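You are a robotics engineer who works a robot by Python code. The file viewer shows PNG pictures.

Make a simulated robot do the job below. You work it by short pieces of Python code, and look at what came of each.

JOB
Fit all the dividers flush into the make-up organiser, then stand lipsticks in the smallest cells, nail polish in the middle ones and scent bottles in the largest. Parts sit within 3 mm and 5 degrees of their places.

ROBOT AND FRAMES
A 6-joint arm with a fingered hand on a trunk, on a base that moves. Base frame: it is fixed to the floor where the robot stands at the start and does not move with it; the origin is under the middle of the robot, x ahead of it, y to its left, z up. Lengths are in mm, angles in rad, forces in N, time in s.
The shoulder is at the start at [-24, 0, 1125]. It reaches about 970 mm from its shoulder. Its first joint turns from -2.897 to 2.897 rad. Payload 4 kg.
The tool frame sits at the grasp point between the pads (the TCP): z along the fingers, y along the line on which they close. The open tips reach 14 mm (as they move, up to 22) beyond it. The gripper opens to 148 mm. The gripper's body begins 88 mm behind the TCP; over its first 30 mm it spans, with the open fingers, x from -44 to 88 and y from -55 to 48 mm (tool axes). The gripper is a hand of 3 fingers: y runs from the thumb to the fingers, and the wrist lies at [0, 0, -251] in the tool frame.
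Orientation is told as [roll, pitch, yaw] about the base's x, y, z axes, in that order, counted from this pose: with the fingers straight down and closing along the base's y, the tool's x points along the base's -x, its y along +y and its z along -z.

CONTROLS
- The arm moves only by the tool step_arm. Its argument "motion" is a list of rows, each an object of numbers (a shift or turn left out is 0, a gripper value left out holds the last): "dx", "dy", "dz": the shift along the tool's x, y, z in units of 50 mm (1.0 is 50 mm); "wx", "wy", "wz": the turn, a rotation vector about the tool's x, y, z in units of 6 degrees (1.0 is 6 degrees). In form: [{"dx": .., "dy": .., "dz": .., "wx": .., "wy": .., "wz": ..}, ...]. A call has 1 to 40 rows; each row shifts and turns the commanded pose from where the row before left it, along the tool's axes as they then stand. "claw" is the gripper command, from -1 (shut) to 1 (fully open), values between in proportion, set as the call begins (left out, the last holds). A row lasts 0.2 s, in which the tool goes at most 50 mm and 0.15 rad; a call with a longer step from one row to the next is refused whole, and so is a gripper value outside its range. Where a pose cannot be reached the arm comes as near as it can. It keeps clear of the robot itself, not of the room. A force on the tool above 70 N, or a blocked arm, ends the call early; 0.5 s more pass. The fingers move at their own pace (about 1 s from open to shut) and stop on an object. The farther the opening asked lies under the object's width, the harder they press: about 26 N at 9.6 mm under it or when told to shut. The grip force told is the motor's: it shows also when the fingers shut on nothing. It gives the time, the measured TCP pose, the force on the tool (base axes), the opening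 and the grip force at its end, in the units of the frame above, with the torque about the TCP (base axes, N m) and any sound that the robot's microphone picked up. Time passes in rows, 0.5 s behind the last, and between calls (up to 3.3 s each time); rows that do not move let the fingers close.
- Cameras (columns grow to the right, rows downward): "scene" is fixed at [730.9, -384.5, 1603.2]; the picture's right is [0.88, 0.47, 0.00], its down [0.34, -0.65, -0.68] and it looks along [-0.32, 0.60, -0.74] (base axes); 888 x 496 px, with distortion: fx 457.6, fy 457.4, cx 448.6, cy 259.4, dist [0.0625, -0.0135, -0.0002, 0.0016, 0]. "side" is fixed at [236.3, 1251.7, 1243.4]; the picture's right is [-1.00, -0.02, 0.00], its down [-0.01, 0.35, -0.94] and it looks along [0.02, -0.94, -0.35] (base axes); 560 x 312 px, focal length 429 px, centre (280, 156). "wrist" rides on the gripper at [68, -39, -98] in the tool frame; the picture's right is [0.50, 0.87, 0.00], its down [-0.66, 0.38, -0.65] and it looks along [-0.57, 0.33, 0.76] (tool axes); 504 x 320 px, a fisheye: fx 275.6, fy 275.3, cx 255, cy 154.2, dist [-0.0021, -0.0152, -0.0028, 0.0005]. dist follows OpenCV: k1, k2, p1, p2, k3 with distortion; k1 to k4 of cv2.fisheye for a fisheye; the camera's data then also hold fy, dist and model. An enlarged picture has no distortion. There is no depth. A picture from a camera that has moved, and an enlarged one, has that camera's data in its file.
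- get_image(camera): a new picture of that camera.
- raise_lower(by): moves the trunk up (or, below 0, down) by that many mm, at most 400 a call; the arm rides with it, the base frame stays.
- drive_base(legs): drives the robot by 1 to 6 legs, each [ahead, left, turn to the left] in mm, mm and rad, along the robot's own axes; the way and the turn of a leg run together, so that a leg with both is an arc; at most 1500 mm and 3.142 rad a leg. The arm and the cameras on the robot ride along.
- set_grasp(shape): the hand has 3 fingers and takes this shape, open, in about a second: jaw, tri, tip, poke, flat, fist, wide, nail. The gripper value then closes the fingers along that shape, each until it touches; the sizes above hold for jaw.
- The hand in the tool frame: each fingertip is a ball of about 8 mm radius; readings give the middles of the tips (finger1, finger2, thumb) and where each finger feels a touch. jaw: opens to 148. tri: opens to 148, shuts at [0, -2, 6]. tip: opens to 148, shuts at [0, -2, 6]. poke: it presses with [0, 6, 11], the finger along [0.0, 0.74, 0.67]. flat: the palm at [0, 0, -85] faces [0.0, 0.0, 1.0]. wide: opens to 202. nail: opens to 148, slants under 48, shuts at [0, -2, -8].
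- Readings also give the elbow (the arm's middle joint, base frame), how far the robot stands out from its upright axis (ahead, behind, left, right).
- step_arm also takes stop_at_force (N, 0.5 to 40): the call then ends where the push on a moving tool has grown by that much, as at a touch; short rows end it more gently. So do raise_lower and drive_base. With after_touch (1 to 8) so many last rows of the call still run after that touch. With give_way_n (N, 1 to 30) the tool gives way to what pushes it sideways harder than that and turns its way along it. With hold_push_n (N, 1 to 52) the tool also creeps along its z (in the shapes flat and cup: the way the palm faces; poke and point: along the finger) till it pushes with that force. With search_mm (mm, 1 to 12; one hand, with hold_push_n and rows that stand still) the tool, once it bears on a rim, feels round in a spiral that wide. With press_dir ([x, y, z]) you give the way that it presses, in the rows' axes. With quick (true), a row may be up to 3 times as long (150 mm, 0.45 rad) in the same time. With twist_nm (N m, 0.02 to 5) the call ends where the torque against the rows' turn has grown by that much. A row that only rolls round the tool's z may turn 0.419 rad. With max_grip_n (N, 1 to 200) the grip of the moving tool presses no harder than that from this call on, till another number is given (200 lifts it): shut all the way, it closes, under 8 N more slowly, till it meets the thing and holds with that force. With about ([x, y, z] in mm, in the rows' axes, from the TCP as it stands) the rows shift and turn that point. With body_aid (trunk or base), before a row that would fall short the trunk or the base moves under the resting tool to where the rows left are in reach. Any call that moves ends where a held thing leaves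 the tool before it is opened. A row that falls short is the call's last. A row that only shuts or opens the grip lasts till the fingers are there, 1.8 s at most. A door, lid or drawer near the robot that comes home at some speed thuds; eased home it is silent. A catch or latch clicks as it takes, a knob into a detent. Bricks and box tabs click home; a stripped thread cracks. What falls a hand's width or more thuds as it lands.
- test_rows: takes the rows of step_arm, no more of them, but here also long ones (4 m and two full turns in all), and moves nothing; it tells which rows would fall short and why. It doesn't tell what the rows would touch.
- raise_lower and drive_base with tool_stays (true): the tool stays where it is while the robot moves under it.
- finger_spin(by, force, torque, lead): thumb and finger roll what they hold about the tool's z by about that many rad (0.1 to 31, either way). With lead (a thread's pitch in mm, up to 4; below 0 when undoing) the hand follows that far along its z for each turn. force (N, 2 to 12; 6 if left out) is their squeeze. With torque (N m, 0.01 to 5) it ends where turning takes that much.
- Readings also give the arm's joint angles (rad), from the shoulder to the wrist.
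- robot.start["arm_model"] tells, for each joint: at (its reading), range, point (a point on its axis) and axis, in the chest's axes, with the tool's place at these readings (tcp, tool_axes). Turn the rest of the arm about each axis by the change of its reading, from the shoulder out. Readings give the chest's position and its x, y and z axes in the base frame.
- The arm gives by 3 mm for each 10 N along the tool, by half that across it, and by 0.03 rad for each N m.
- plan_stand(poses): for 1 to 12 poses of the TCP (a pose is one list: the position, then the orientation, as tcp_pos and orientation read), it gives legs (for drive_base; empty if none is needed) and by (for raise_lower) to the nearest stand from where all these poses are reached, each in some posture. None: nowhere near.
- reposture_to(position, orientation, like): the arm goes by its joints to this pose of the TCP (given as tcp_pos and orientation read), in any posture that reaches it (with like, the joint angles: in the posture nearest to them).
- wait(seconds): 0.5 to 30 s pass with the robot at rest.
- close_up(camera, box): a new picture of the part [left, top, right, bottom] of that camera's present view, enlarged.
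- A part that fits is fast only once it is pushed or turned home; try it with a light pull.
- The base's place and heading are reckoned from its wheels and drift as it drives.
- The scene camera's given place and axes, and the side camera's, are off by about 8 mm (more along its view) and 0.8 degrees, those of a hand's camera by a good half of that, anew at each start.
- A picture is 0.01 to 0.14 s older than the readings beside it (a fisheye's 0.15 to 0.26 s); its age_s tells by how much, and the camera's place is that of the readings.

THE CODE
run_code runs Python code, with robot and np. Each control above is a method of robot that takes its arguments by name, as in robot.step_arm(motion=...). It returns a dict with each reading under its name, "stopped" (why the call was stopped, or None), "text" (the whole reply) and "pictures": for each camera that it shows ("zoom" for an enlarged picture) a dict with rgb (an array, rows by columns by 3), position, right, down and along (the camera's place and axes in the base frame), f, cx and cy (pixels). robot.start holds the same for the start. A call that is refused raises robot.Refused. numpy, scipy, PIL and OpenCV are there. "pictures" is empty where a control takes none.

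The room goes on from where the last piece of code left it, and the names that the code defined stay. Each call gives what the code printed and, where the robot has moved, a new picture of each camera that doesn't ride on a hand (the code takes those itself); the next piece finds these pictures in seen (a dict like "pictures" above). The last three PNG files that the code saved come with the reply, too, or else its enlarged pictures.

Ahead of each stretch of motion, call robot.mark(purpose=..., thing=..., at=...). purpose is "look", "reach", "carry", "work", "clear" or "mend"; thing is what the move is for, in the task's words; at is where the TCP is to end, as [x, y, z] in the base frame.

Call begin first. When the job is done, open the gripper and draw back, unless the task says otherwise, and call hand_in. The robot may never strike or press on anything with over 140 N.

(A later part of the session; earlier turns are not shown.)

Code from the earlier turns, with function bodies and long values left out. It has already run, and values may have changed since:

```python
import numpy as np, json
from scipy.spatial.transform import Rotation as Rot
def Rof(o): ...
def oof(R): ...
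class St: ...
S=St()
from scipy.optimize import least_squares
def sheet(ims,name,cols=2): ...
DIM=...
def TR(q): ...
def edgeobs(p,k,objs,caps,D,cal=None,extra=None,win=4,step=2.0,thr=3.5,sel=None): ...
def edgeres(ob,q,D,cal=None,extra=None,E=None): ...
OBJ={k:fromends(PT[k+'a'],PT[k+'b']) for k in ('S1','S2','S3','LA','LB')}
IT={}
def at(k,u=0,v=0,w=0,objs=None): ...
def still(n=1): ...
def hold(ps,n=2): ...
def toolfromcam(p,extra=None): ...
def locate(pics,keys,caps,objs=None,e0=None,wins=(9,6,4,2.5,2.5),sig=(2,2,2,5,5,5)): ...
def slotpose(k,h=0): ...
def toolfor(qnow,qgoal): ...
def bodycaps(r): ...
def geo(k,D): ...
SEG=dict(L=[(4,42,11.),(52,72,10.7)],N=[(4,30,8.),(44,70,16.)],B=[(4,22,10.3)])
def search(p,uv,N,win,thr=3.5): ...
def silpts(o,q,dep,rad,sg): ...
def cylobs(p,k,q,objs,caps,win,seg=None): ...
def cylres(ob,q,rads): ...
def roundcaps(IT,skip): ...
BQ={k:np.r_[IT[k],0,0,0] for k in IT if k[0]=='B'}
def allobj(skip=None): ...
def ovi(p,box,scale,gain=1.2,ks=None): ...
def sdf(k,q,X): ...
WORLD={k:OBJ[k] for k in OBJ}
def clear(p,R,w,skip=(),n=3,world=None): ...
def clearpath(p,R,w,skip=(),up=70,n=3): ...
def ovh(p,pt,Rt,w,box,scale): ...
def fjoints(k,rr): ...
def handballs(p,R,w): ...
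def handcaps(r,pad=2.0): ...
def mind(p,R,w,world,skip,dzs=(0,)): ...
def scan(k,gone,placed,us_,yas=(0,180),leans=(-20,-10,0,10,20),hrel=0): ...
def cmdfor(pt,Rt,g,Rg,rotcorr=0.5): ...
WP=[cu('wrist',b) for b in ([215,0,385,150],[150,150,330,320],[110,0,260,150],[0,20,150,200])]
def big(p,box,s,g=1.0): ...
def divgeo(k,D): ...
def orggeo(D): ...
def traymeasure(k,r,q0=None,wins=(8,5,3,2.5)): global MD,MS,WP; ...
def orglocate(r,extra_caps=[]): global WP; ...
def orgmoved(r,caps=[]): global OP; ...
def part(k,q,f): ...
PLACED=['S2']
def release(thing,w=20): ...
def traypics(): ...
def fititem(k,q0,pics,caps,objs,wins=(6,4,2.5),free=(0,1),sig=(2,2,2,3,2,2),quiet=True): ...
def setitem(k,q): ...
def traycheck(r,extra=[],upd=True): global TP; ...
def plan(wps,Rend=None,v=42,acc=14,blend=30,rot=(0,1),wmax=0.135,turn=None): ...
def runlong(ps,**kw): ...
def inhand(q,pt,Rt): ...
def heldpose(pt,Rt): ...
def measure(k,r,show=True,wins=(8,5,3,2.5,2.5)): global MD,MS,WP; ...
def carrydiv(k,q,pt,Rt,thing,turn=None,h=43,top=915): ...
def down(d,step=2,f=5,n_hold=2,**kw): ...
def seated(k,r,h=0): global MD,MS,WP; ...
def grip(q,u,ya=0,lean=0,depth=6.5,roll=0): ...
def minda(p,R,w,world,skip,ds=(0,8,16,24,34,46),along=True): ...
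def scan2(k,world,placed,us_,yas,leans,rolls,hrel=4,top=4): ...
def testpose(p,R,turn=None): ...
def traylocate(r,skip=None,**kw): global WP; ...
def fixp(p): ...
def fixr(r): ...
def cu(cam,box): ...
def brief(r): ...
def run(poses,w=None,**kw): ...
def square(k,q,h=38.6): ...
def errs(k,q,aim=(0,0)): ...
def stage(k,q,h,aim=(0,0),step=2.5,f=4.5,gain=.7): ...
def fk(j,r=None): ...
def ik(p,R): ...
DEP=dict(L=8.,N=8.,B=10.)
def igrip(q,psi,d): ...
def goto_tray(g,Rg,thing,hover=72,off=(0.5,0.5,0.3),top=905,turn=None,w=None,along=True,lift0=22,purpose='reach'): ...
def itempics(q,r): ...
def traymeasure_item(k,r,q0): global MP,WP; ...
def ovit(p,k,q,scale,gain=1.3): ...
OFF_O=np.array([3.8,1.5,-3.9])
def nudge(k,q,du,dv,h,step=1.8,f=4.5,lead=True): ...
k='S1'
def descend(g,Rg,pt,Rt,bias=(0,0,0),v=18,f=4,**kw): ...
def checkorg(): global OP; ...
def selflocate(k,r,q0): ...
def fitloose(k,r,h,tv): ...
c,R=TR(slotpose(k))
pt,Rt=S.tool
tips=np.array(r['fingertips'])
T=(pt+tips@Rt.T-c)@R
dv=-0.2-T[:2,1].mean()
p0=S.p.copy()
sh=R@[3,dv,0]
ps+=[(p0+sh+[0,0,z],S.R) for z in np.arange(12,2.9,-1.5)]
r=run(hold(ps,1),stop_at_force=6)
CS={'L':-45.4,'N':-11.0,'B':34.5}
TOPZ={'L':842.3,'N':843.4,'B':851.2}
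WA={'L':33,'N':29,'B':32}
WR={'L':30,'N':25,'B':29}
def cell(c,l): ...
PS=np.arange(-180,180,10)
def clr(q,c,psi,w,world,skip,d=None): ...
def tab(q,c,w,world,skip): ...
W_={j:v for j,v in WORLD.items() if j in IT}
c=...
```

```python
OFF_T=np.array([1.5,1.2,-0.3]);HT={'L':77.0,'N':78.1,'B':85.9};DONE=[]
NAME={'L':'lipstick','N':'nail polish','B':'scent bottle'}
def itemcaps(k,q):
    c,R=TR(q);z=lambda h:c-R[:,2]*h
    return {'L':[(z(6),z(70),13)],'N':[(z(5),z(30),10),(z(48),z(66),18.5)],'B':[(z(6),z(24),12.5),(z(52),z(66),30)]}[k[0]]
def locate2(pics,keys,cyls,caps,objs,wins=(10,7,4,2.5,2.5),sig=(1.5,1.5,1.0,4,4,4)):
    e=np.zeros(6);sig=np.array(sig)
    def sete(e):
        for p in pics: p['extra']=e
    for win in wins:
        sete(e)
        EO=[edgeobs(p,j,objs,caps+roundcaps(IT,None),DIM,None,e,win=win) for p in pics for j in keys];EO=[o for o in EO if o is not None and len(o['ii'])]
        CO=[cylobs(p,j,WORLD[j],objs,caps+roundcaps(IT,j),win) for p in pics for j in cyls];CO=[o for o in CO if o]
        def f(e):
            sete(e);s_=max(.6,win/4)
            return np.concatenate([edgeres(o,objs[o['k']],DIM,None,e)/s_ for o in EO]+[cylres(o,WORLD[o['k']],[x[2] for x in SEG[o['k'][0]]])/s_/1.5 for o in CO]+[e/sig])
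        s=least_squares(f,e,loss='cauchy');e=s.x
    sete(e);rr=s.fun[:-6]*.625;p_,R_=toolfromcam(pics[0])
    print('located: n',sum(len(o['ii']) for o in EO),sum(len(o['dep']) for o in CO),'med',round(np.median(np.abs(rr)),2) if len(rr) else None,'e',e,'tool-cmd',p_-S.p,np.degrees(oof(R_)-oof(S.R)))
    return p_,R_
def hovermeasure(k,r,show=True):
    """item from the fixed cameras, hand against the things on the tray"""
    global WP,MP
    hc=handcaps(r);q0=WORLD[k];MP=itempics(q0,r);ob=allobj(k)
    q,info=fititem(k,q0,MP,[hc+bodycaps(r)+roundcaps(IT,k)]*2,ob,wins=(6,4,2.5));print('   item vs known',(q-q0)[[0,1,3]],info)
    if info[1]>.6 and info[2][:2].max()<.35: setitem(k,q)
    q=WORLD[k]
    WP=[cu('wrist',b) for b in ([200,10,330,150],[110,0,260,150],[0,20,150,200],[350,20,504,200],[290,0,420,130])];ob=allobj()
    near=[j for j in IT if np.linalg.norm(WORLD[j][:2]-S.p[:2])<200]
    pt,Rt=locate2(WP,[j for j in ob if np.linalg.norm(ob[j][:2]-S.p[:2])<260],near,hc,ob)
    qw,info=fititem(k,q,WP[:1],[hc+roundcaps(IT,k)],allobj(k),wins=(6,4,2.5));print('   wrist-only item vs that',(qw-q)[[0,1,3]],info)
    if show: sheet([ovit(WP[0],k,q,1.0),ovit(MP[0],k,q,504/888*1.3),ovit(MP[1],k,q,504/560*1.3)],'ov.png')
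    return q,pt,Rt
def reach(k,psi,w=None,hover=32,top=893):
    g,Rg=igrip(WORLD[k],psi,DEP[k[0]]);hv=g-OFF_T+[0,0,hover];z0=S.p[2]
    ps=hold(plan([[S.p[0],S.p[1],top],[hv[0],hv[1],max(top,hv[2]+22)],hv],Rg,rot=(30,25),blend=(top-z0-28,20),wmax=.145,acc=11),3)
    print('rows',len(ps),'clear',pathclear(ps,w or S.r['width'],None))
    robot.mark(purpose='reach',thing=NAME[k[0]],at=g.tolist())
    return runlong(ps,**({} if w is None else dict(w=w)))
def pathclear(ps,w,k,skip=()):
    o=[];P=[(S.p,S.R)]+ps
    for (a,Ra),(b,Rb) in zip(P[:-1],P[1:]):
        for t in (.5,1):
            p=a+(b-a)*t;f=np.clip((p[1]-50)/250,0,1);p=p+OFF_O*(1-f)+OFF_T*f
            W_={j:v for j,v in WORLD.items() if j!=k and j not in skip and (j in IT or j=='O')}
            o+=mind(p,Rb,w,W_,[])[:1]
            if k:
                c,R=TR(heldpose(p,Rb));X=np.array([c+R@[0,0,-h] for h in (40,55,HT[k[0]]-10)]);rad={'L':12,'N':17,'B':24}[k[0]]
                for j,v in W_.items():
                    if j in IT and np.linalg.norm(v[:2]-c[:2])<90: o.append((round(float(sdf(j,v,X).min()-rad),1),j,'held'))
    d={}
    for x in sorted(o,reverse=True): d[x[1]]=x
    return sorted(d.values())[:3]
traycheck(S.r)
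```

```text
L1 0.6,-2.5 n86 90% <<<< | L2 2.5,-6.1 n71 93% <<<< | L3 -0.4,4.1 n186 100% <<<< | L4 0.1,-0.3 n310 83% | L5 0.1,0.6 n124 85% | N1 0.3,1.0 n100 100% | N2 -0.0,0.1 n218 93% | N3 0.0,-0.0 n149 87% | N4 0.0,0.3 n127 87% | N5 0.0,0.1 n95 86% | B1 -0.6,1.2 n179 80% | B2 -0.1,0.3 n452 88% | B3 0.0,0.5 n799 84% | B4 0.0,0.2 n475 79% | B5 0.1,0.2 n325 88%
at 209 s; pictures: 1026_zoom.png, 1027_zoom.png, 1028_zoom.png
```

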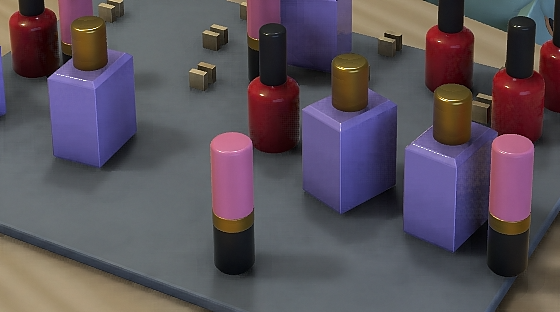

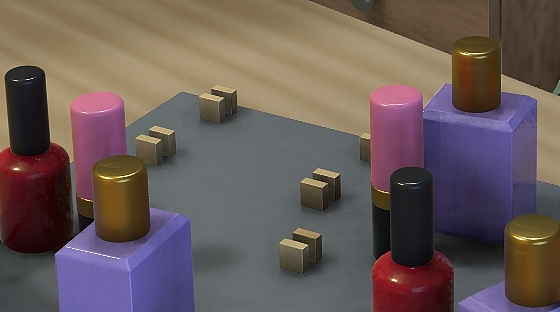

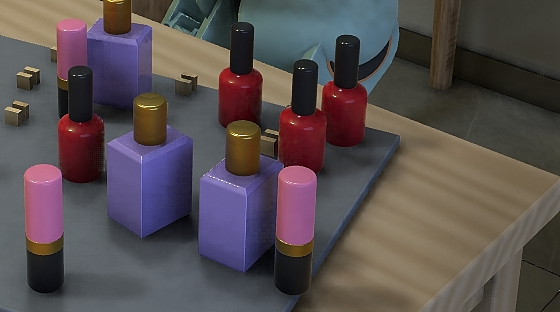

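```python
print({j:np.round(WORLD[j][:2],1).tolist() for j in IT})
S.p=np.array(S.r['tcp_pos'])+[0.3,1.0,-1.4]-OFF_O
k='L1';PSI=-7
r=reach(k,PSI,w=None if False else 32)
checkorg()
q,pt,Rt=hovermeasure(k,r)
```

```text
{'L1': [425.2, 427.3], 'L2': [529.2, 511.9], 'L3': [305.9, 614.3], 'L4': [303.4, 416.6], 'L5': [159.6, 611.8], 'N1': [459.5, 404.6], 'N2': [292.3, 491.7], 'N3': [180.6, 419.2], 'N4': [141.4, 477.9], 'N5': [108.1, 439.1], 'B1': [492.8, 469.3], 'B2': [401.7, 501.2], 'B3': [271.2, 386.8], 'B4': [245.0, 543.3], 'B5': [188.8, 576.4]}
rows 24 clear [(1.8, 'O', 'f2.0'), (18.8, 'L1', 'f2.0'), (35.6, 'N1', 'f2.0')]
t 213.6 tcp [424.0, 424.3, 874.9] read-cmd [ 0.26 -1.75  0.3 ] F [0.41, 0.26, -0.05] M [0.02, 0.02, -0.03] w 32.5 gf 0.1 j [-0.621, 0.616, 0.0, 1.784, -0.115, 0.637, -0.297] 
      fingertips: [[21.4, 12.2, 6.1], [-20.5, 12.3, 5.6], [0.8, -24.5, 5.9]]
fit O [699.92  -0.76 801.12 -41.33  -0.    -0.  ] [('scene', 537, 0.23), ('scene', 527, 0.11), ('side', 811, 0.1)] sd [0.01 0.01 0.01 0.01 0.   0.  ]
   moved by [ 0.01 -0.    0.   -0.   -0.   -0.  ]
S2   in slot frame: centre [-0.09  0.28  0.01] angles [-0.05  0.13  0.07] lower corners [-57.92   0.41 -35.92] [ 57.65   0.31 -36.05]
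LB   in slot frame: centre [-0.05 -0.25  0.11] angles [ 0.01  0.31 -0.02] lower corners [-97.35  -0.08 -35.92] [ 97.28  -0.03 -35.85]
S4   in slot frame: centre [-0.15  0.28  0.05] angles [-0.02 -0.02  0.07] lower corners [-57.98   0.28 -35.88] [ 57.6    0.24 -36.02]
S3   in slot frame: centre [0.01 0.09 0.1 ] angles [0.06 0.08 0.23] lower corners [-57.93   0.08 -35.67] [ 57.65   0.19 -36.13]
LA   in slot frame: centre [-0.14 -0.28  0.11] angles [ 0.01  0.24 -0.02] lower corners [-97.44  -0.14 -35.92] [ 97.19  -0.11 -35.85]
S1   in slot frame: centre [ 0.08 -0.2   0.08] angles [0.07 0.11 0.09] lower corners [-57.77  -0.2  -35.83] [ 57.81  -0.06 -36.01]
   item vs known [-0.19  0.81  0.  ] (87, 0.79, array([0.2 , 0.58]))
located: n 206 171 med 0.2 e [-0.09 -2.28  0.83 10.75 -0.32  4.29] tool-cmd [ 0.44 -1.9  -0.11] [0.62 0.37 0.77]
   wrist-only item vs that [0.19 0.14 0.  ] (57, 0.84, array([0.18, 0.09]))
at 214 s; pictures: scene, side, ov.png
```

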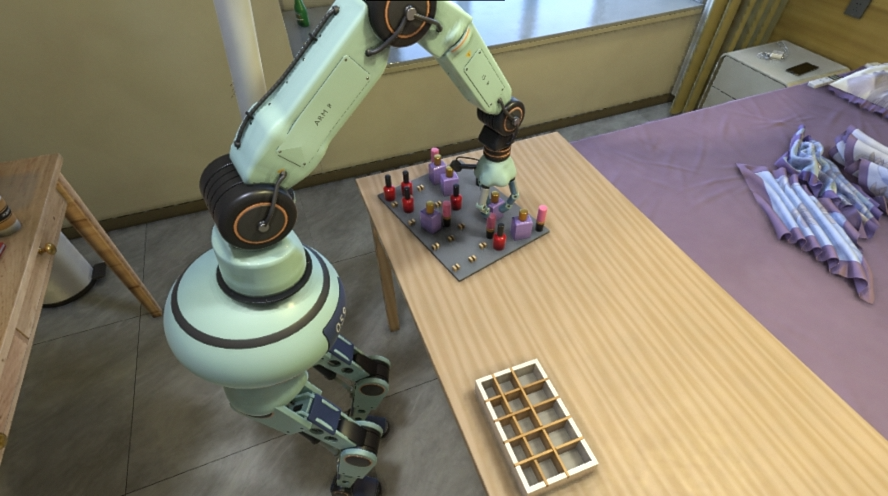

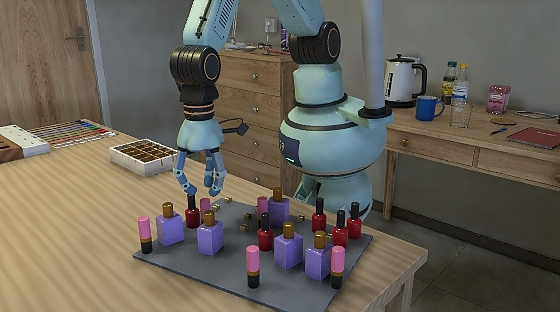

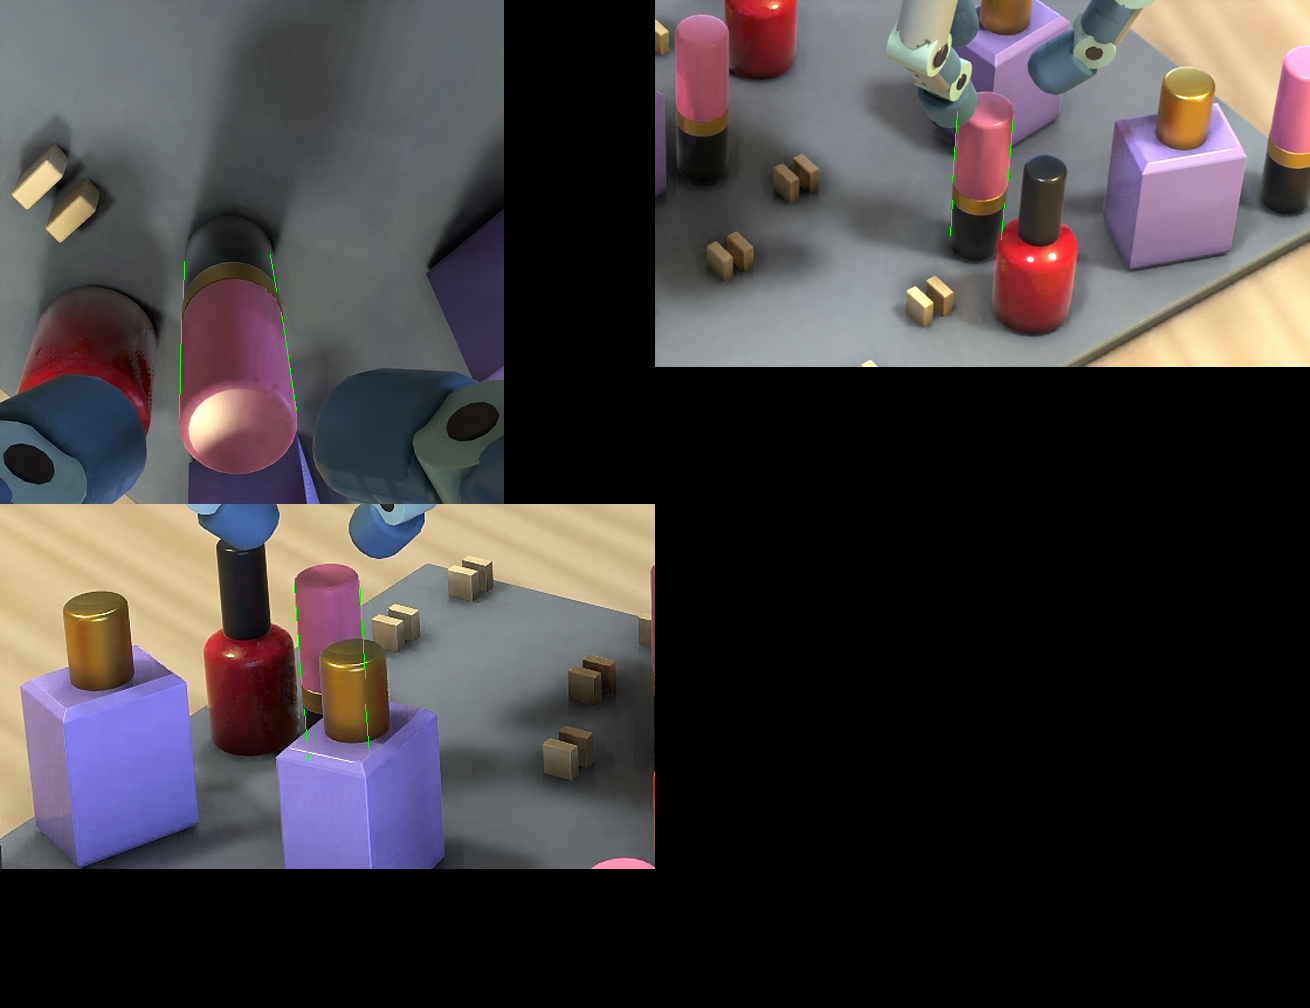

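```python
for j,v in {'B1':(493.39,468.16,41.33),'B2':(401.85,500.84,69.19),'B3':(271.22,386.26,-17.4),'B4':(245.0,543.14,43.51),'B5':(188.69,576.22,55.69)}.items(): setitem(j,np.array([v[0],v[1],851.2,v[2],0,0]))
setitem('L4',np.array([303.36,416.85,842.3,0,0,0]))
q,pt,Rt=hovermeasure(k,r,show=False)
S.p=pt-OFF_T
def godown(k,psi,pt,Rt):
    g,Rg=igrip(WORLD[k],psi,DEP[k[0]]);gc,Rc_=cmdfor(pt,Rt,g,Rg);d=S.p[2]-gc[2]
    r=run(hold(plan([gc+[0,0,d*.62],gc],Rc_,v=12,acc=5,rot=(0,.45),blend=6),2))
    return r
r=godown(k,PSI,pt,Rt)
q,pt,Rt=hovermeasure(k,r)
print('tool - goal',pt-igrip(q,PSI,DEP[k[0]])[0])
```

```text
item vs known [-0.2   0.83  0.  ] (87, 0.79, array([0.2 , 0.58]))
located: n 201 173 med 0.24 e [-0.19 -1.48  0.59  7.07 -0.82  1.33] tool-cmd [ 0.5  -1.7  -0.46] [0.41 0.32 0.6 ]
   wrist-only item vs that [0.24 0.13 0.  ] (57, 0.75, array([0.18, 0.09]))
t 215.1 tcp [425.8, 425.1, 845.3] read-cmd [ 2.06 -0.95  2.7 ] F [-0.2, 0.32, 0.13] M [0.03, -0.01, 0.02] w 32.5 gf 0.1 j [-0.62, 0.682, 0.0, 1.766, -0.124, 0.586, -0.281] 
      fingertips: [[21.4, 12.2, 6.1], [-20.5, 12.3, 5.6], [0.8, -24.5, 5.9]]
   item vs known [-0.63  2.13  0.  ] (62, 0.74, array([0.21, 0.65]))
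located: n 136 103 med 0.2 e [-0.59 -1.16 -0.4   9.   -1.45  0.86] tool-cmd [1.28 1.74 0.47] [0.67 0.43 0.31]
   wrist-only item vs that [-0.01 -0.01  0.  ] (46, 0.67, array([0.22, 0.1 ]))
tool - goal [-0.22  0.54  0.77]
at 215 s; pictures: scene, side, ov.png
```

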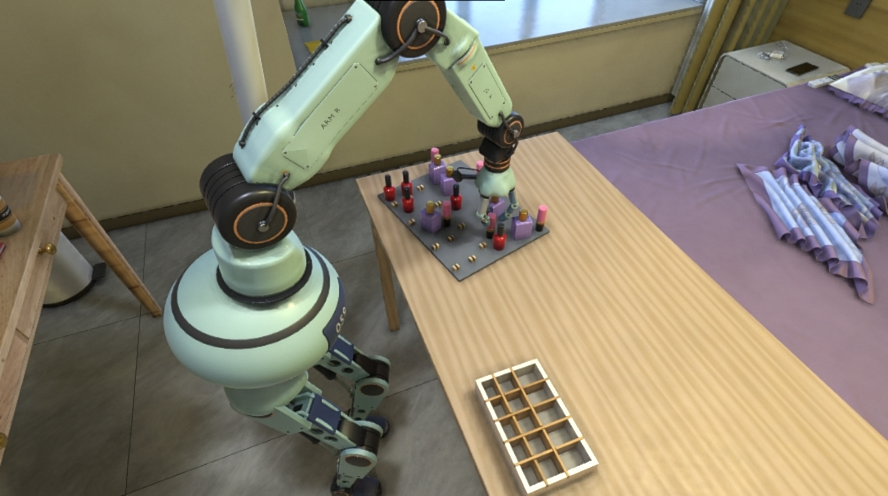

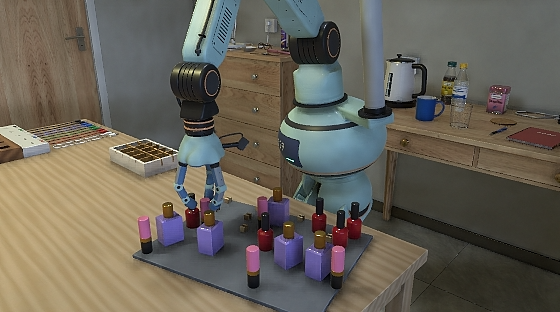

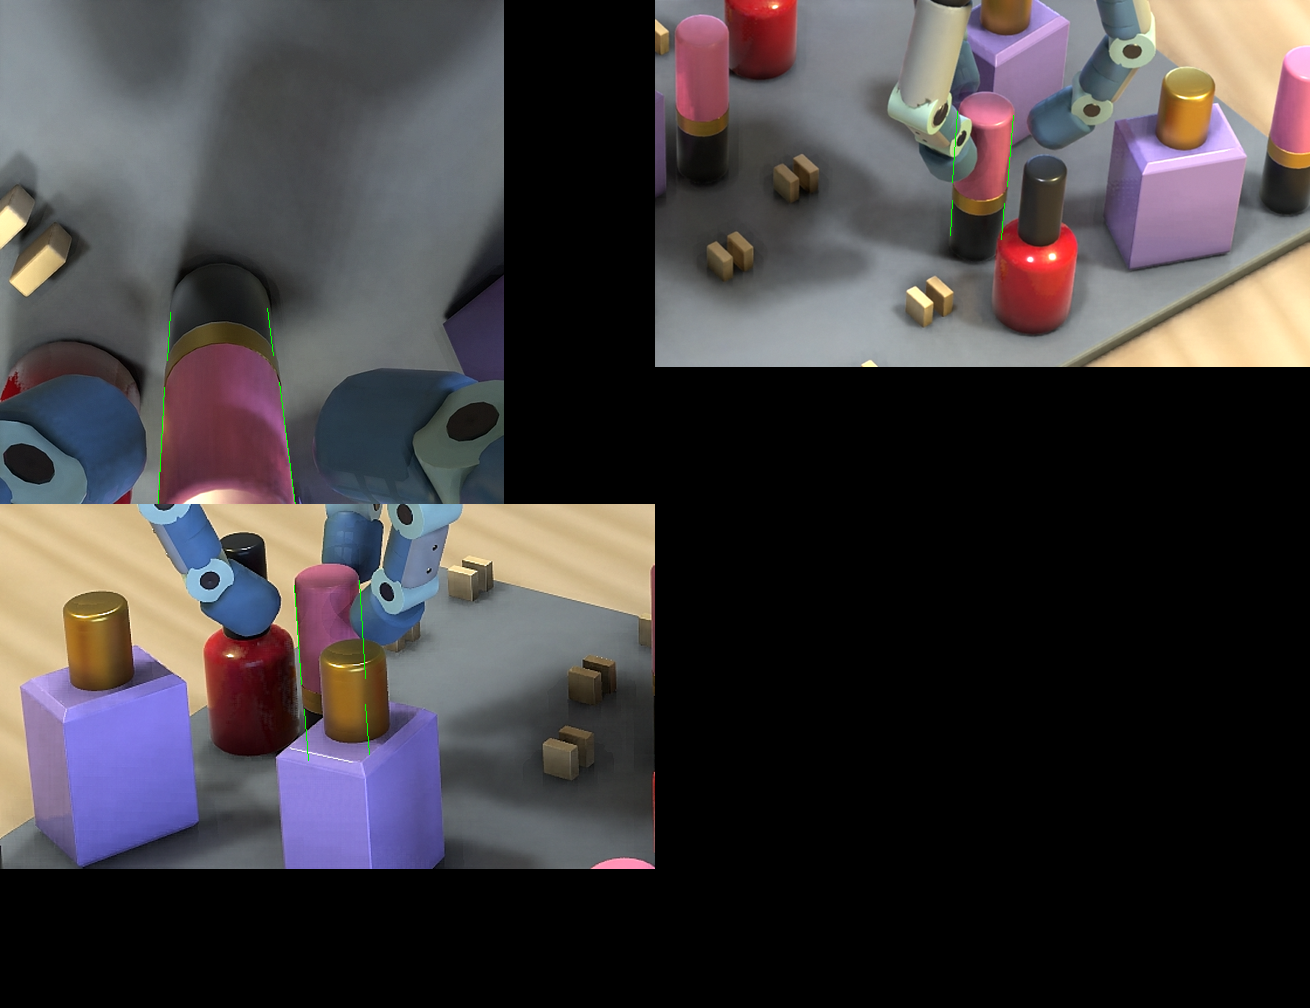

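```python
def closeitem(k,f=12):
    r=run(still(1),w=0,max_grip_n=f)
    if r['gripper_force']<f*.85: r=run(still(1))
    return r
def heldmeasure_tray(k,r,pt,Rt,show=True):
    global WP,MP
    hc=handcaps(r);q0=WORLD[k].copy();MP=itempics(q0,r);e=WP[0]['extra'];WP=[cu('wrist',[200,10,330,150])];WP[0]['extra']=e;rc=roundcaps(IT,k)
    q,info=fititem(k,q0,WP+MP,[hc+rc]+[hc+rc+bodycaps(r)]*2,allobj(k),wins=(10,7,4,2.5),free=(0,1,4,5)+((2,) if k[0]=='B' else ()),sig=(1,1,1,3,1.5,1.5),quiet=False);print('   vs standing',q-q0)
    if show: sheet([ovit(WP[0],k,q,1.0),ovit(MP[0],k,q,504/888*1.3),ovit(MP[1],k,q,504/560*1.3)],'ov.png')
    return q
r=closeitem(k)
q=heldmeasure_tray(k,r,pt,Rt)
```

```text
t 216.2 tcp [425.6, 426.5, 842.8] read-cmd [1.86 0.45 0.2 ] F [-0.48, 0.09, 0.28] M [0.01, -0.02, 0.0] w 19.1 gf 12.2 j [-0.62, 0.684, 0.0, 1.766, -0.124, 0.586, -0.281] 
      fingertips: [[12.6, 8.4, 6.2], [-15.0, 7.6, 4.7], [0.6, -15.4, 4.8]] | touch: [[7.6, 5.3, 6.2], [-10.1, 5.3, 5.4], [-1.4, -10.8, 4.9]]
fit L1 [425.28 429.2  842.3    0.    -0.63  -0.23] (69, 0.78, array([0.16, 0.3 , 0.3 , 0.18])) [('wrist', 23), ('scene', 29), ('side', 17)]
   vs standing [ 0.04  1.95  0.    0.   -0.63 -0.23]
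at 216 s; pictures: scene, side, ov.png
```

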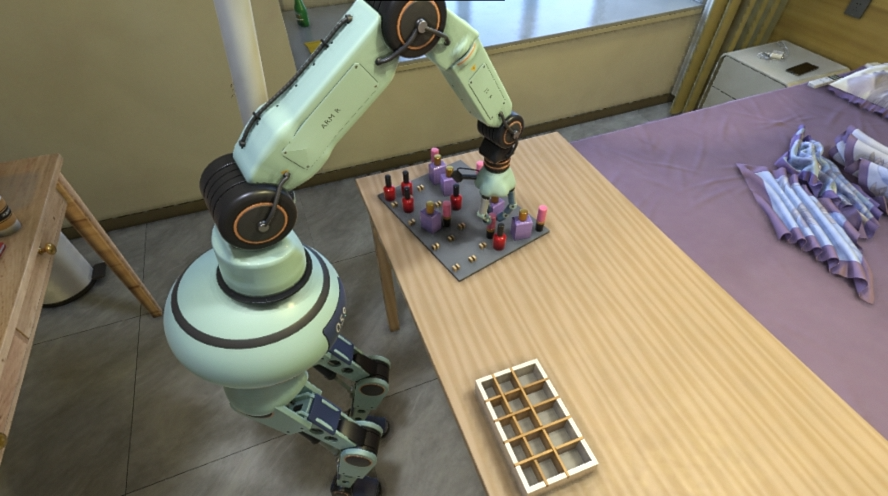

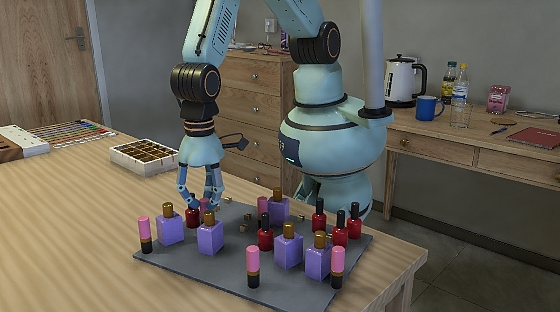

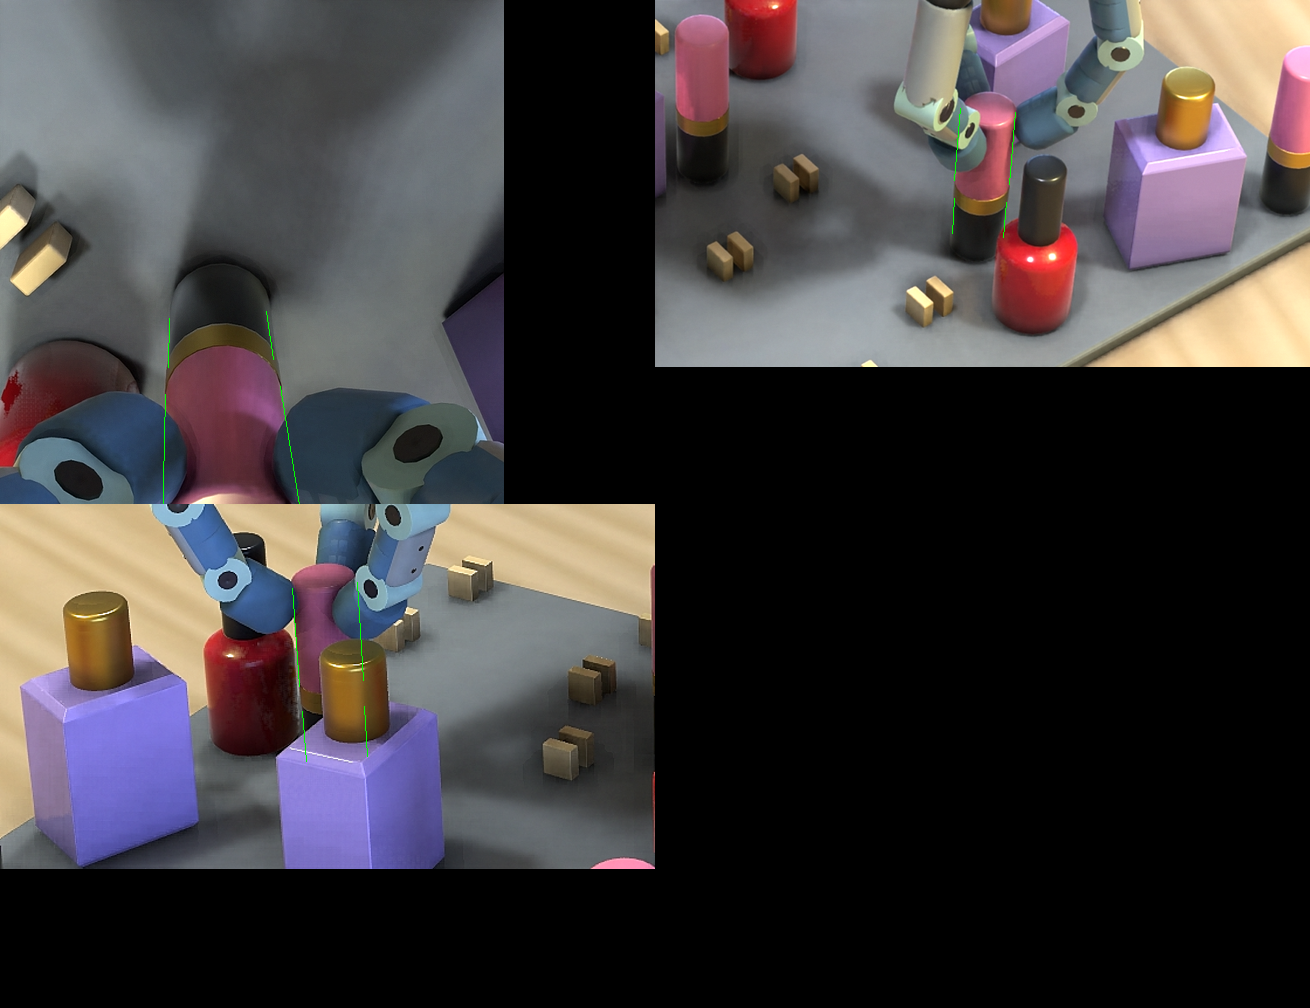

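```python
FLOOR=801.13-36.13
def goalpose(k,l,yaw,h=0,off=(0,0)):
    c=k[0];return np.r_[at('O',l+off[0],CS[c]+off[1],0)[:2],FLOOR+HT[c]+h,yaw,0,0]
def carryitem(k,q,pt,Rt,l,turn,hover=42.5,top=948):
    inhand(q,pt,Rt);qc=q.copy();qc[:3]+=S.p-pt;S.goal=(l,q[3]+turn)
    pg,Rg=toolfor(qc,goalpose(k,l,q[3]+turn,hover));pg=pg-OFF_O;top=top+(DEP[k[0]]-8)*-1+HT[k[0]]-77+(TOPZ['L']-842.3);lift=top-S.p[2]
    ps=hold(plan([[S.p[0],S.p[1],top],[pg[0],pg[1],top],pg],Rg,rot=(lift-15,top-pg[2]-10),blend=(26,30),acc=9,turn=turn,wmax=.145),3)
    print('rows',len(ps),'psi',np.degrees(oof(Rg)),'clear',pathclear(ps,S.r['width'],k))
    robot.mark(purpose='carry',thing=NAME[k[0]],at=(pg+OFF_O-[0,0,hover]).tolist())
    r=runlong(ps)
    IT.pop(k);WORLD.pop(k);BQ.pop(k,None)
    return r
def orgobjs(): return {**{j:OBJ[j] for j in ['O']+PLACED},**{j:BQ[j] for j in DONE if j in BQ}}
def cellerr(k,q):
    c,R=TR(q);c0,R0=TR(OBJ['O']);l=S.goal[0];ctr=np.array([l,CS[k[0]],0])
    tp=(c-c0)@R0-ctr;bt=(c-R[:,2]*HT[k[0]]-c0)@R0-ctr
    print('   in cell: top',tp[:2],'bottom',bt[:2],'bottom above floor %.1f'%(bt[2]+36.13),'tilt %.1f'%np.degrees(np.arccos(R[2,2])),('yaw %.1f'%((q[3]-OBJ['O'][3])%180-90) if k[0]=='B' else ''))
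    return tp,bt
def orgmeasure(k,r,show=True,qg=None,held=True):
    global WP,MP
    hc=handcaps(r);q0=heldpose(np.array(r['tcp_pos'])+[0.3,0.9,-0.4],Rof(r['orientation'])) if qg is None else qg;ic=itemcaps(k,q0);rc=roundcaps({j:IT[j] for j in DONE if j!=k},None)
    oo=orgobjs();oo.pop(k,None)
    WP=[cu('wrist',b) for b in ([195,10,335,150],[110,0,260,150],[300,0,450,150],[150,150,330,320])]
    pt,Rt=locate(WP,list(oo),hc+ic+rc,objs=oo,wins=(14,9,6,4,2.5,2.5))
    if qg is None: q0=heldpose(pt,Rt)
    MP=itempics(q0,r);sig=(1.2,1.2,1,2,1.5,1.5)
    q,info=fititem(k,q0,WP[:1]+MP,[hc+rc]+[hc+rc+bodycaps(r)]*2,oo,wins=(12,9,6,4,2.5),free=(0,1,4,5)+((2,) if k[0]=='B' else ()),sig=sig,quiet=False)
    print('   vs guess',q-q0);cellerr(k,q);S.tool=(pt,Rt)
    if held: inhand(q,pt,Rt)
    if show: sheet([ovit(WP[0],k,q,1.3),ovit(MP[0],k,q,504/888*1.3),ovit(MP[1],k,q,504/560*1.3)],'ov.png')
    return q
r=carryitem(k,q,pt,Rt,-80,-70-PSI)
q=orgmeasure(k,r)
```

```text
rows 25 psi [  0.4    0.15 -70.3 ] clear [(12.5, 'N1', 'held'), (37.6, 'B2', 'held'), (43.5, 'B1', 'held')]
t 221.4 tcp [609.6, 17.5, 886.8] read-cmd [ 4.91  1.44 -2.35] F [-0.07, -0.04, -0.1] M [0.01, 0.02, 0.03] w 17.8 gf 8.5 j [0.358, 0.438, 0.0, 2.075, 0.12, 0.503, -0.361] 
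      fingertips: [[12.6, 8.4, 6.2], [-15.0, 7.6, 4.7], [-0.2, -16.4, 5.4]] | touch: [[8.0, 4.4, 6.4], [-11.3, 6.2, 5.0], [-1.1, -11.4, 6.1]]
located: n 1295 med 0.22 in 0.9 e [-0.7   0.65 -0.47 -1.72 -2.13  0.11] tool [608.84  18.64 886.16] [  0.16   0.42 -70.02] tool-cmd [ 4.16  2.58 -2.99] [-0.24  0.27  0.27]
fit L1 [609.59  16.4  885.39 -63.03   0.67   1.76] (94, 0.76, array([0.19, 0.31, 0.11, 0.35])) [('wrist', 27), ('scene', 22), ('side', 45)]
   vs guess [-0.62 -2.65  0.    0.    1.59  1.8 ]
   in cell: top [ 0.84 -1.37] bottom [-1.02  0.35] bottom above floor 43.4 tilt 1.9
at 221 s; pictures: scene, side, ov.png
```

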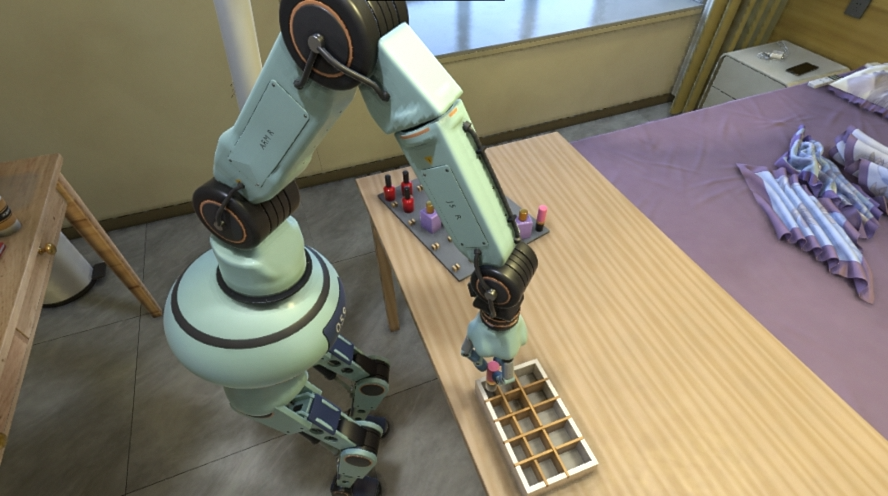

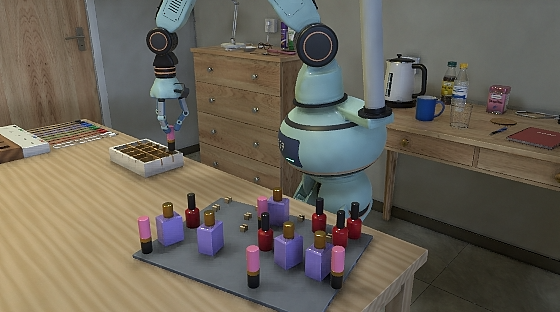

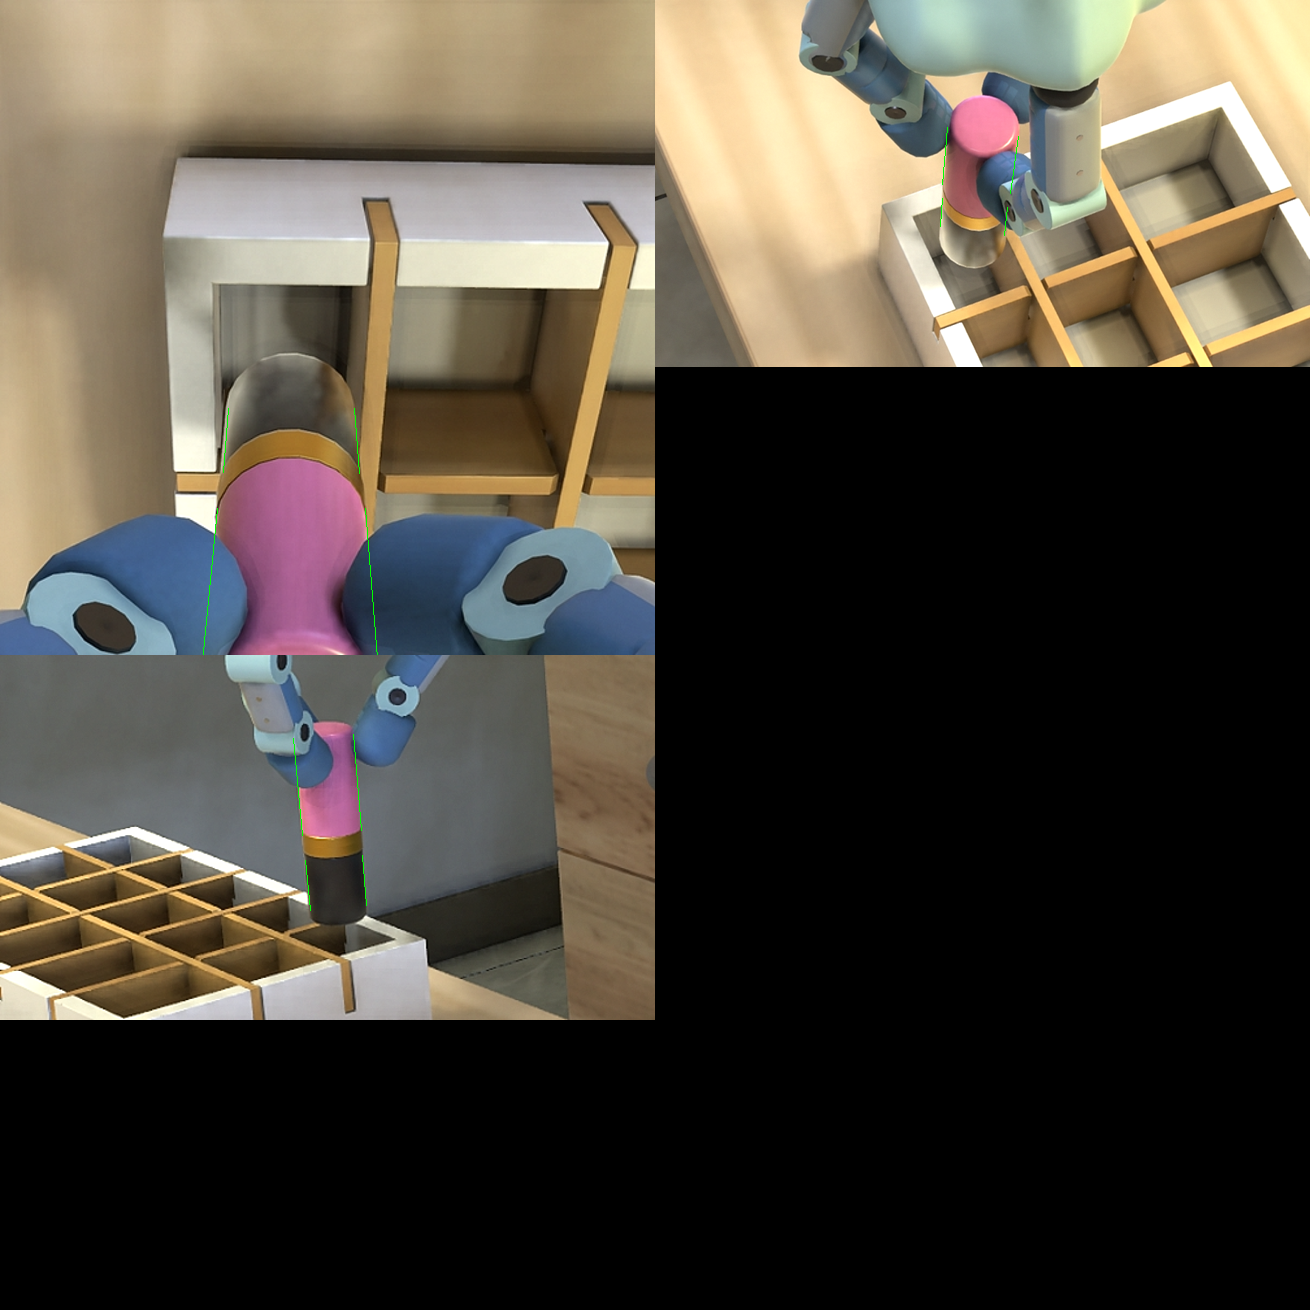

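```python
def lower(k,q,over=0.8,f=3.5,off=(0,0)):
    l,yaw=S.goal
    if k[0]!='B': yaw=q[3]
    c,R=TR(q);h=c[2]-R[2,2]*HT[k[0]]-FLOOR
    p0,Rg=toolfor(q,goalpose(k,l,yaw,h,off));a=min(3.5,max(0,h-38.5))
    ang=np.linalg.norm(Rot.from_matrix(Rg@S.R.T).as_rotvec());sh=np.linalg.norm(p0-S.p)
    ps=[]
    if ang>.012 or sh>1.5: ps.append(((S.p+p0)/2-[0,0,a*.4],Rof((oof(S.R)+oof(Rg))/2) if abs(oof(S.R)[2]-oof(Rg)[2])<1 else Rg))
    ps.append((p0-[0,0,a],Rg))
    zs=list(np.linspace(a,h-3.2,int(np.ceil((h-3.2-a)/4.8))+1)[1:])+[h-1.0,h+over]
    ps+=[(p0-[0,0,z],Rg) for z in zs]
    r=run(hold(ps,2),stop_at_force=f);return r
r=lower(k,q)
q=orgmeasure(k,r)
if r['stopped']: S.p=S.tool[0]-OFF_O
```

```text
t 224.6 tcp [610.3, 19.9, 843.0] read-cmd [ 5.35  2.14 -1.96] F [0.75, 0.1, 2.41] M [0.02, 0.0, -0.01] w 17.7 gf 11.8 j [0.33, 0.541, 0.0, 2.066, 0.054, 0.405, -0.278] STOP stopped in row 14: the force on the tool changed by as much as was ask
      fingertips: [[12.6, 8.4, 6.2], [-15.0, 8.2, 4.5], [0.3, -15.6, 4.8]] | touch: [[7.9, 6.2, 5.0], [-10.3, 6.8, 4.8], [-0.3, -10.5, 5.0]]
located: n 1031 med 0.21 in 0.89 e [-0.36  0.6  -0.58 -0.41 -2.49 -0.44] tool [610.04  20.78 842.77] [ -0.29  -1.36 -70.03] tool-cmd [-0.26  0.88 -0.23] [-0.24  0.32  0.25]
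fit L1 [611.92  18.67 842.07 -63.05  -1.79   0.92] (59, 0.71, array([0.24, 0.48, 0.21, 0.53])) [('wrist', 25), ('scene', 12), ('side', 22)]
   vs guess [ 1.13  0.16  0.    0.   -1.8   0.87]
   in cell: top [1.08 1.88] bottom [-0.95  0.11] bottom above floor 0.1 tilt 2.0
at 225 s; pictures: scene, side, ov.png
```

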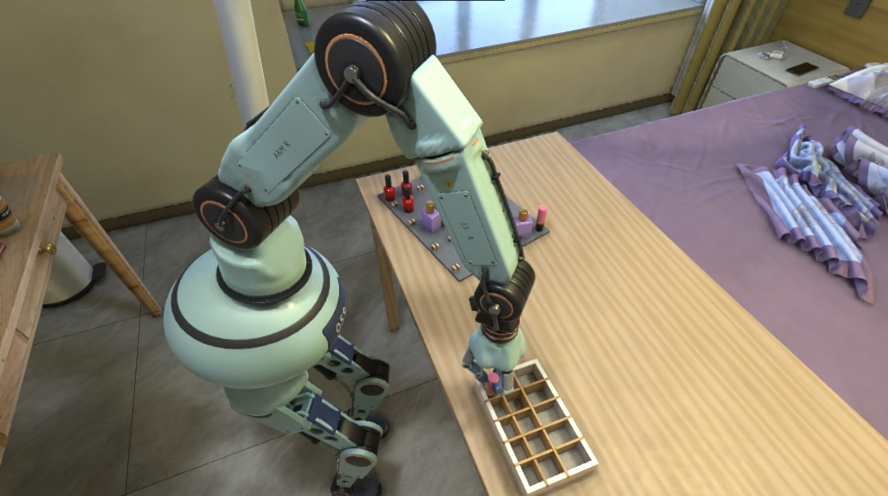

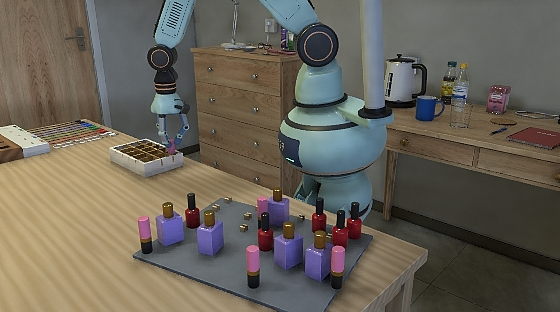

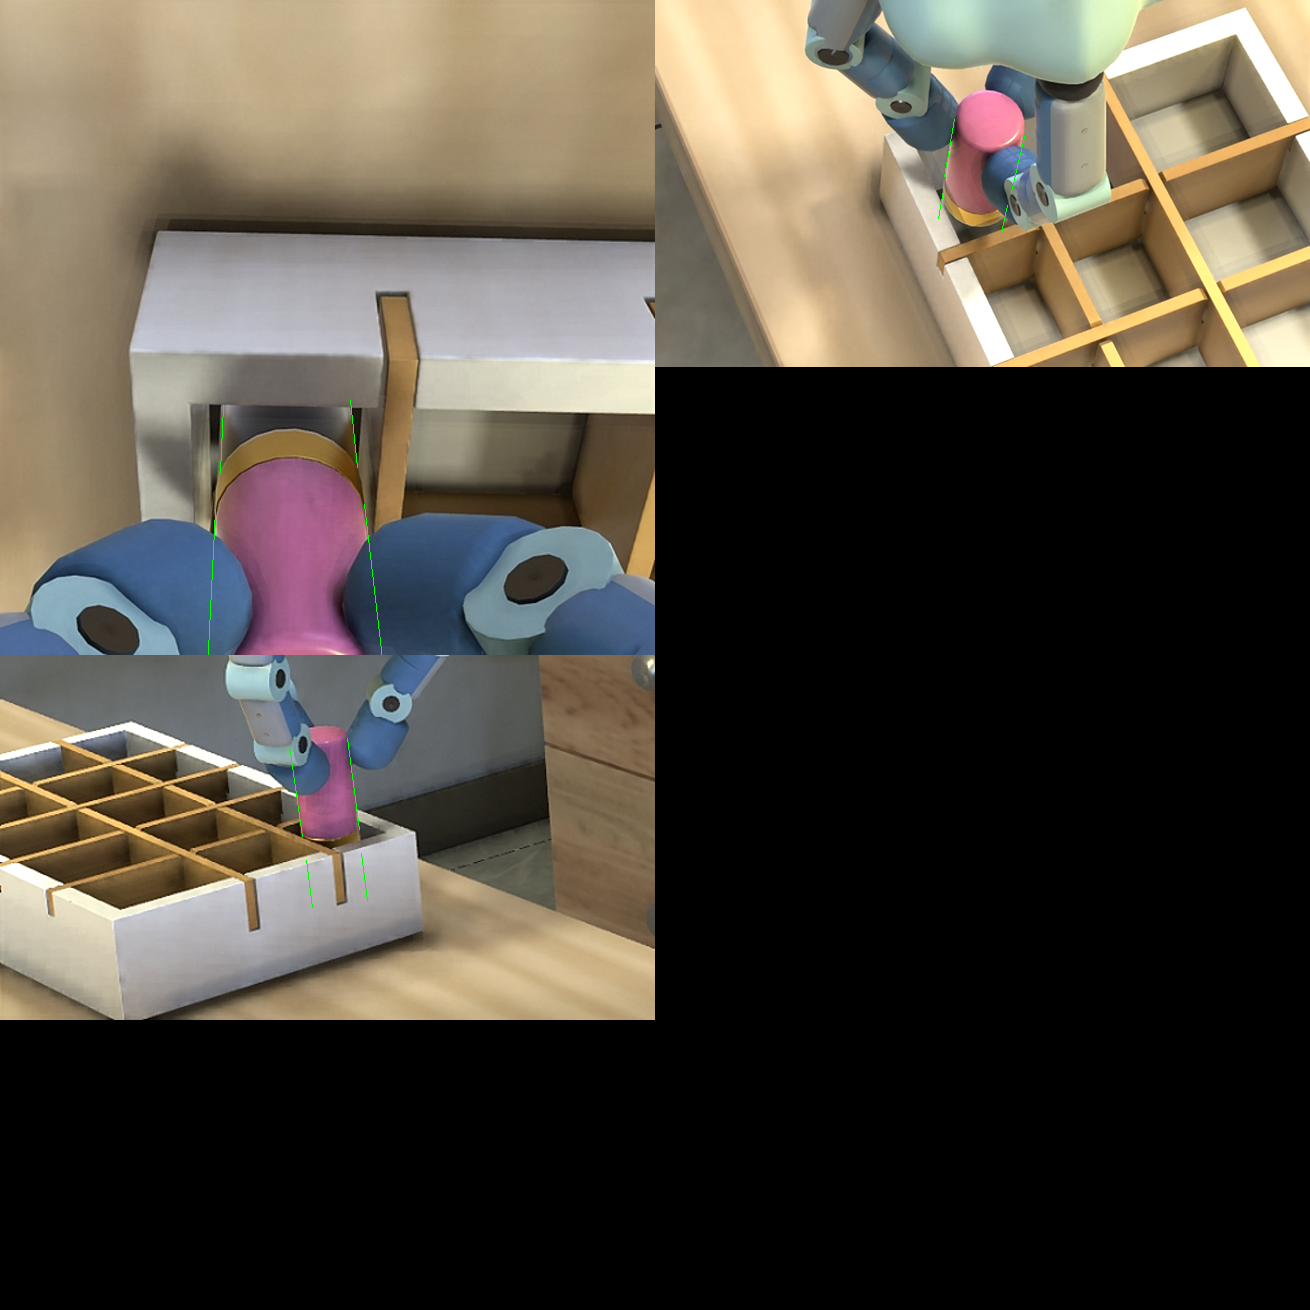

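```python
def letgo(k,q,w):
    r=release(NAME[k[0]],w)
    if 'touch:' in r['text'] or r['width']<w-3: r=run(still(1))
    qq=goalpose(k,S.goal[0],S.goal[1] if k[0]=='B' else 0);c,R=TR(q);qq[:2]=(c-R[:,2]*HT[k[0]])[:2]
    if k[0]=='B': qq[3]=q[3];BQ[k]=qq.copy()
    IT[k]=qq[:3].copy();WORLD[k]=qq;DONE.append(k);CELL[k]=S.goal[0]
    return r
CELL={}
def checkplaced(ks,r,show=True):
    out=[]
    for k in ks:
        MP=itempics(WORLD[k],r);rc=roundcaps({j:IT[j] for j in DONE if j!=k},None);oo=orgobjs();oo.pop(k,None)
        q,info=fititem(k,WORLD[k],MP,[handcaps(r)+rc+bodycaps(r)]*2,oo,wins=(8,5,3,2.5),free=(0,1),sig=(1.5,1.5,1,2,1,1))
        d=(q[:3]-OBJ['O'][:3])@TR(OBJ['O'])[1]-[CELL[k],CS[k[0]],0];print(k,'in cell',d[:2],info,('yaw %.1f'%((q[3]-OBJ['O'][3])%180-90) if k[0]=='B' else ''))
        out+=[ovit(MP[0],k,q,504/888*1.3),ovit(MP[1],k,q,504/560*1.3)]
    return out
r=letgo(k,q,32);print(r['text'].split('joint')[0])
assert 'touch:' not in r['text']
k='L2';PSI=0
r=reach(k,PSI)
im=checkplaced(['L1'],r)
q,pt,Rt=hovermeasure(k,r,show=False)
sheet(im+[ovit(WP[0],k,q,1.0),ovit(MP[0],k,q,504/888*1.3)],'ov.png')
```

```text
t 225.7 tcp [610.3, 19.9, 842.9] read-cmd [ 4.06  0.62 -3.77] F [-0.03, -0.03, 0.6] M [0.02, 0.0, -0.05] w 33.5 gf 0.0 j [0.33, 0.541, 0.0, 2.066, 0.054, 0.405, -0.278] 
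      fingertips: [[21.2, 12.3, 6.1], [-20.7, 12.3, 5.7], [-0.1, -24.9, 5.5]]
t: 225.7
tcp_pos: [609.9, 24.1, 842.9]
orientation: [-0.002, -0.02, -1.213]
contact_force: [0.6, -0.1, 1.0]
mean force: [-0.03, -0.03, 0.6]
moment: [0.02, 0.0, -0.05]
width: 33.5
gripper_force: 0.0
shape: jaw
fingertips: [[21.2, 12.3, 6.1], [-20.7, 12.3, 5.7], [-0.1, -24.9, 5.5]]

rows 23 clear [(4.0, 'L1', 'th.0'), (19.2, 'L2', 'f1.0'), (30.1, 'B1', 'f1.0')]
t 230.4 tcp [530.9, 511.6, 874.4] read-cmd [ 3.2   0.93 -0.2 ] F [0.18, -0.2, 0.02] M [0.01, -0.01, 0.01] w 33.4 gf 0.1 j [-0.543, 0.892, 0.0, 1.182, -0.073, 0.949, -0.548] 
      fingertips: [[21.2, 12.3, 6.1], [-20.7, 12.3, 5.7], [-0.1, -24.9, 5.5]]
L1 in cell [ 3.27 -1.39] (52, 0.88, array([0.37, 1.15])) 
   item vs known [ 0.93 -2.46  0.  ] (121, 0.84, array([0.12, 0.39]))
located: n 151 103 med 0.39 e [ 0.1  -1.57  0.3   3.74  0.69 -8.64] tool-cmd [ 3.11  0.32 -0.88] [ 0.62  0.2  -0.01]
   wrist-only item vs that [0.92 0.66 0.  ] (57, 0.75, array([0.15, 0.1 ]))
at 230 s; pictures: scene, side, ov.png
```

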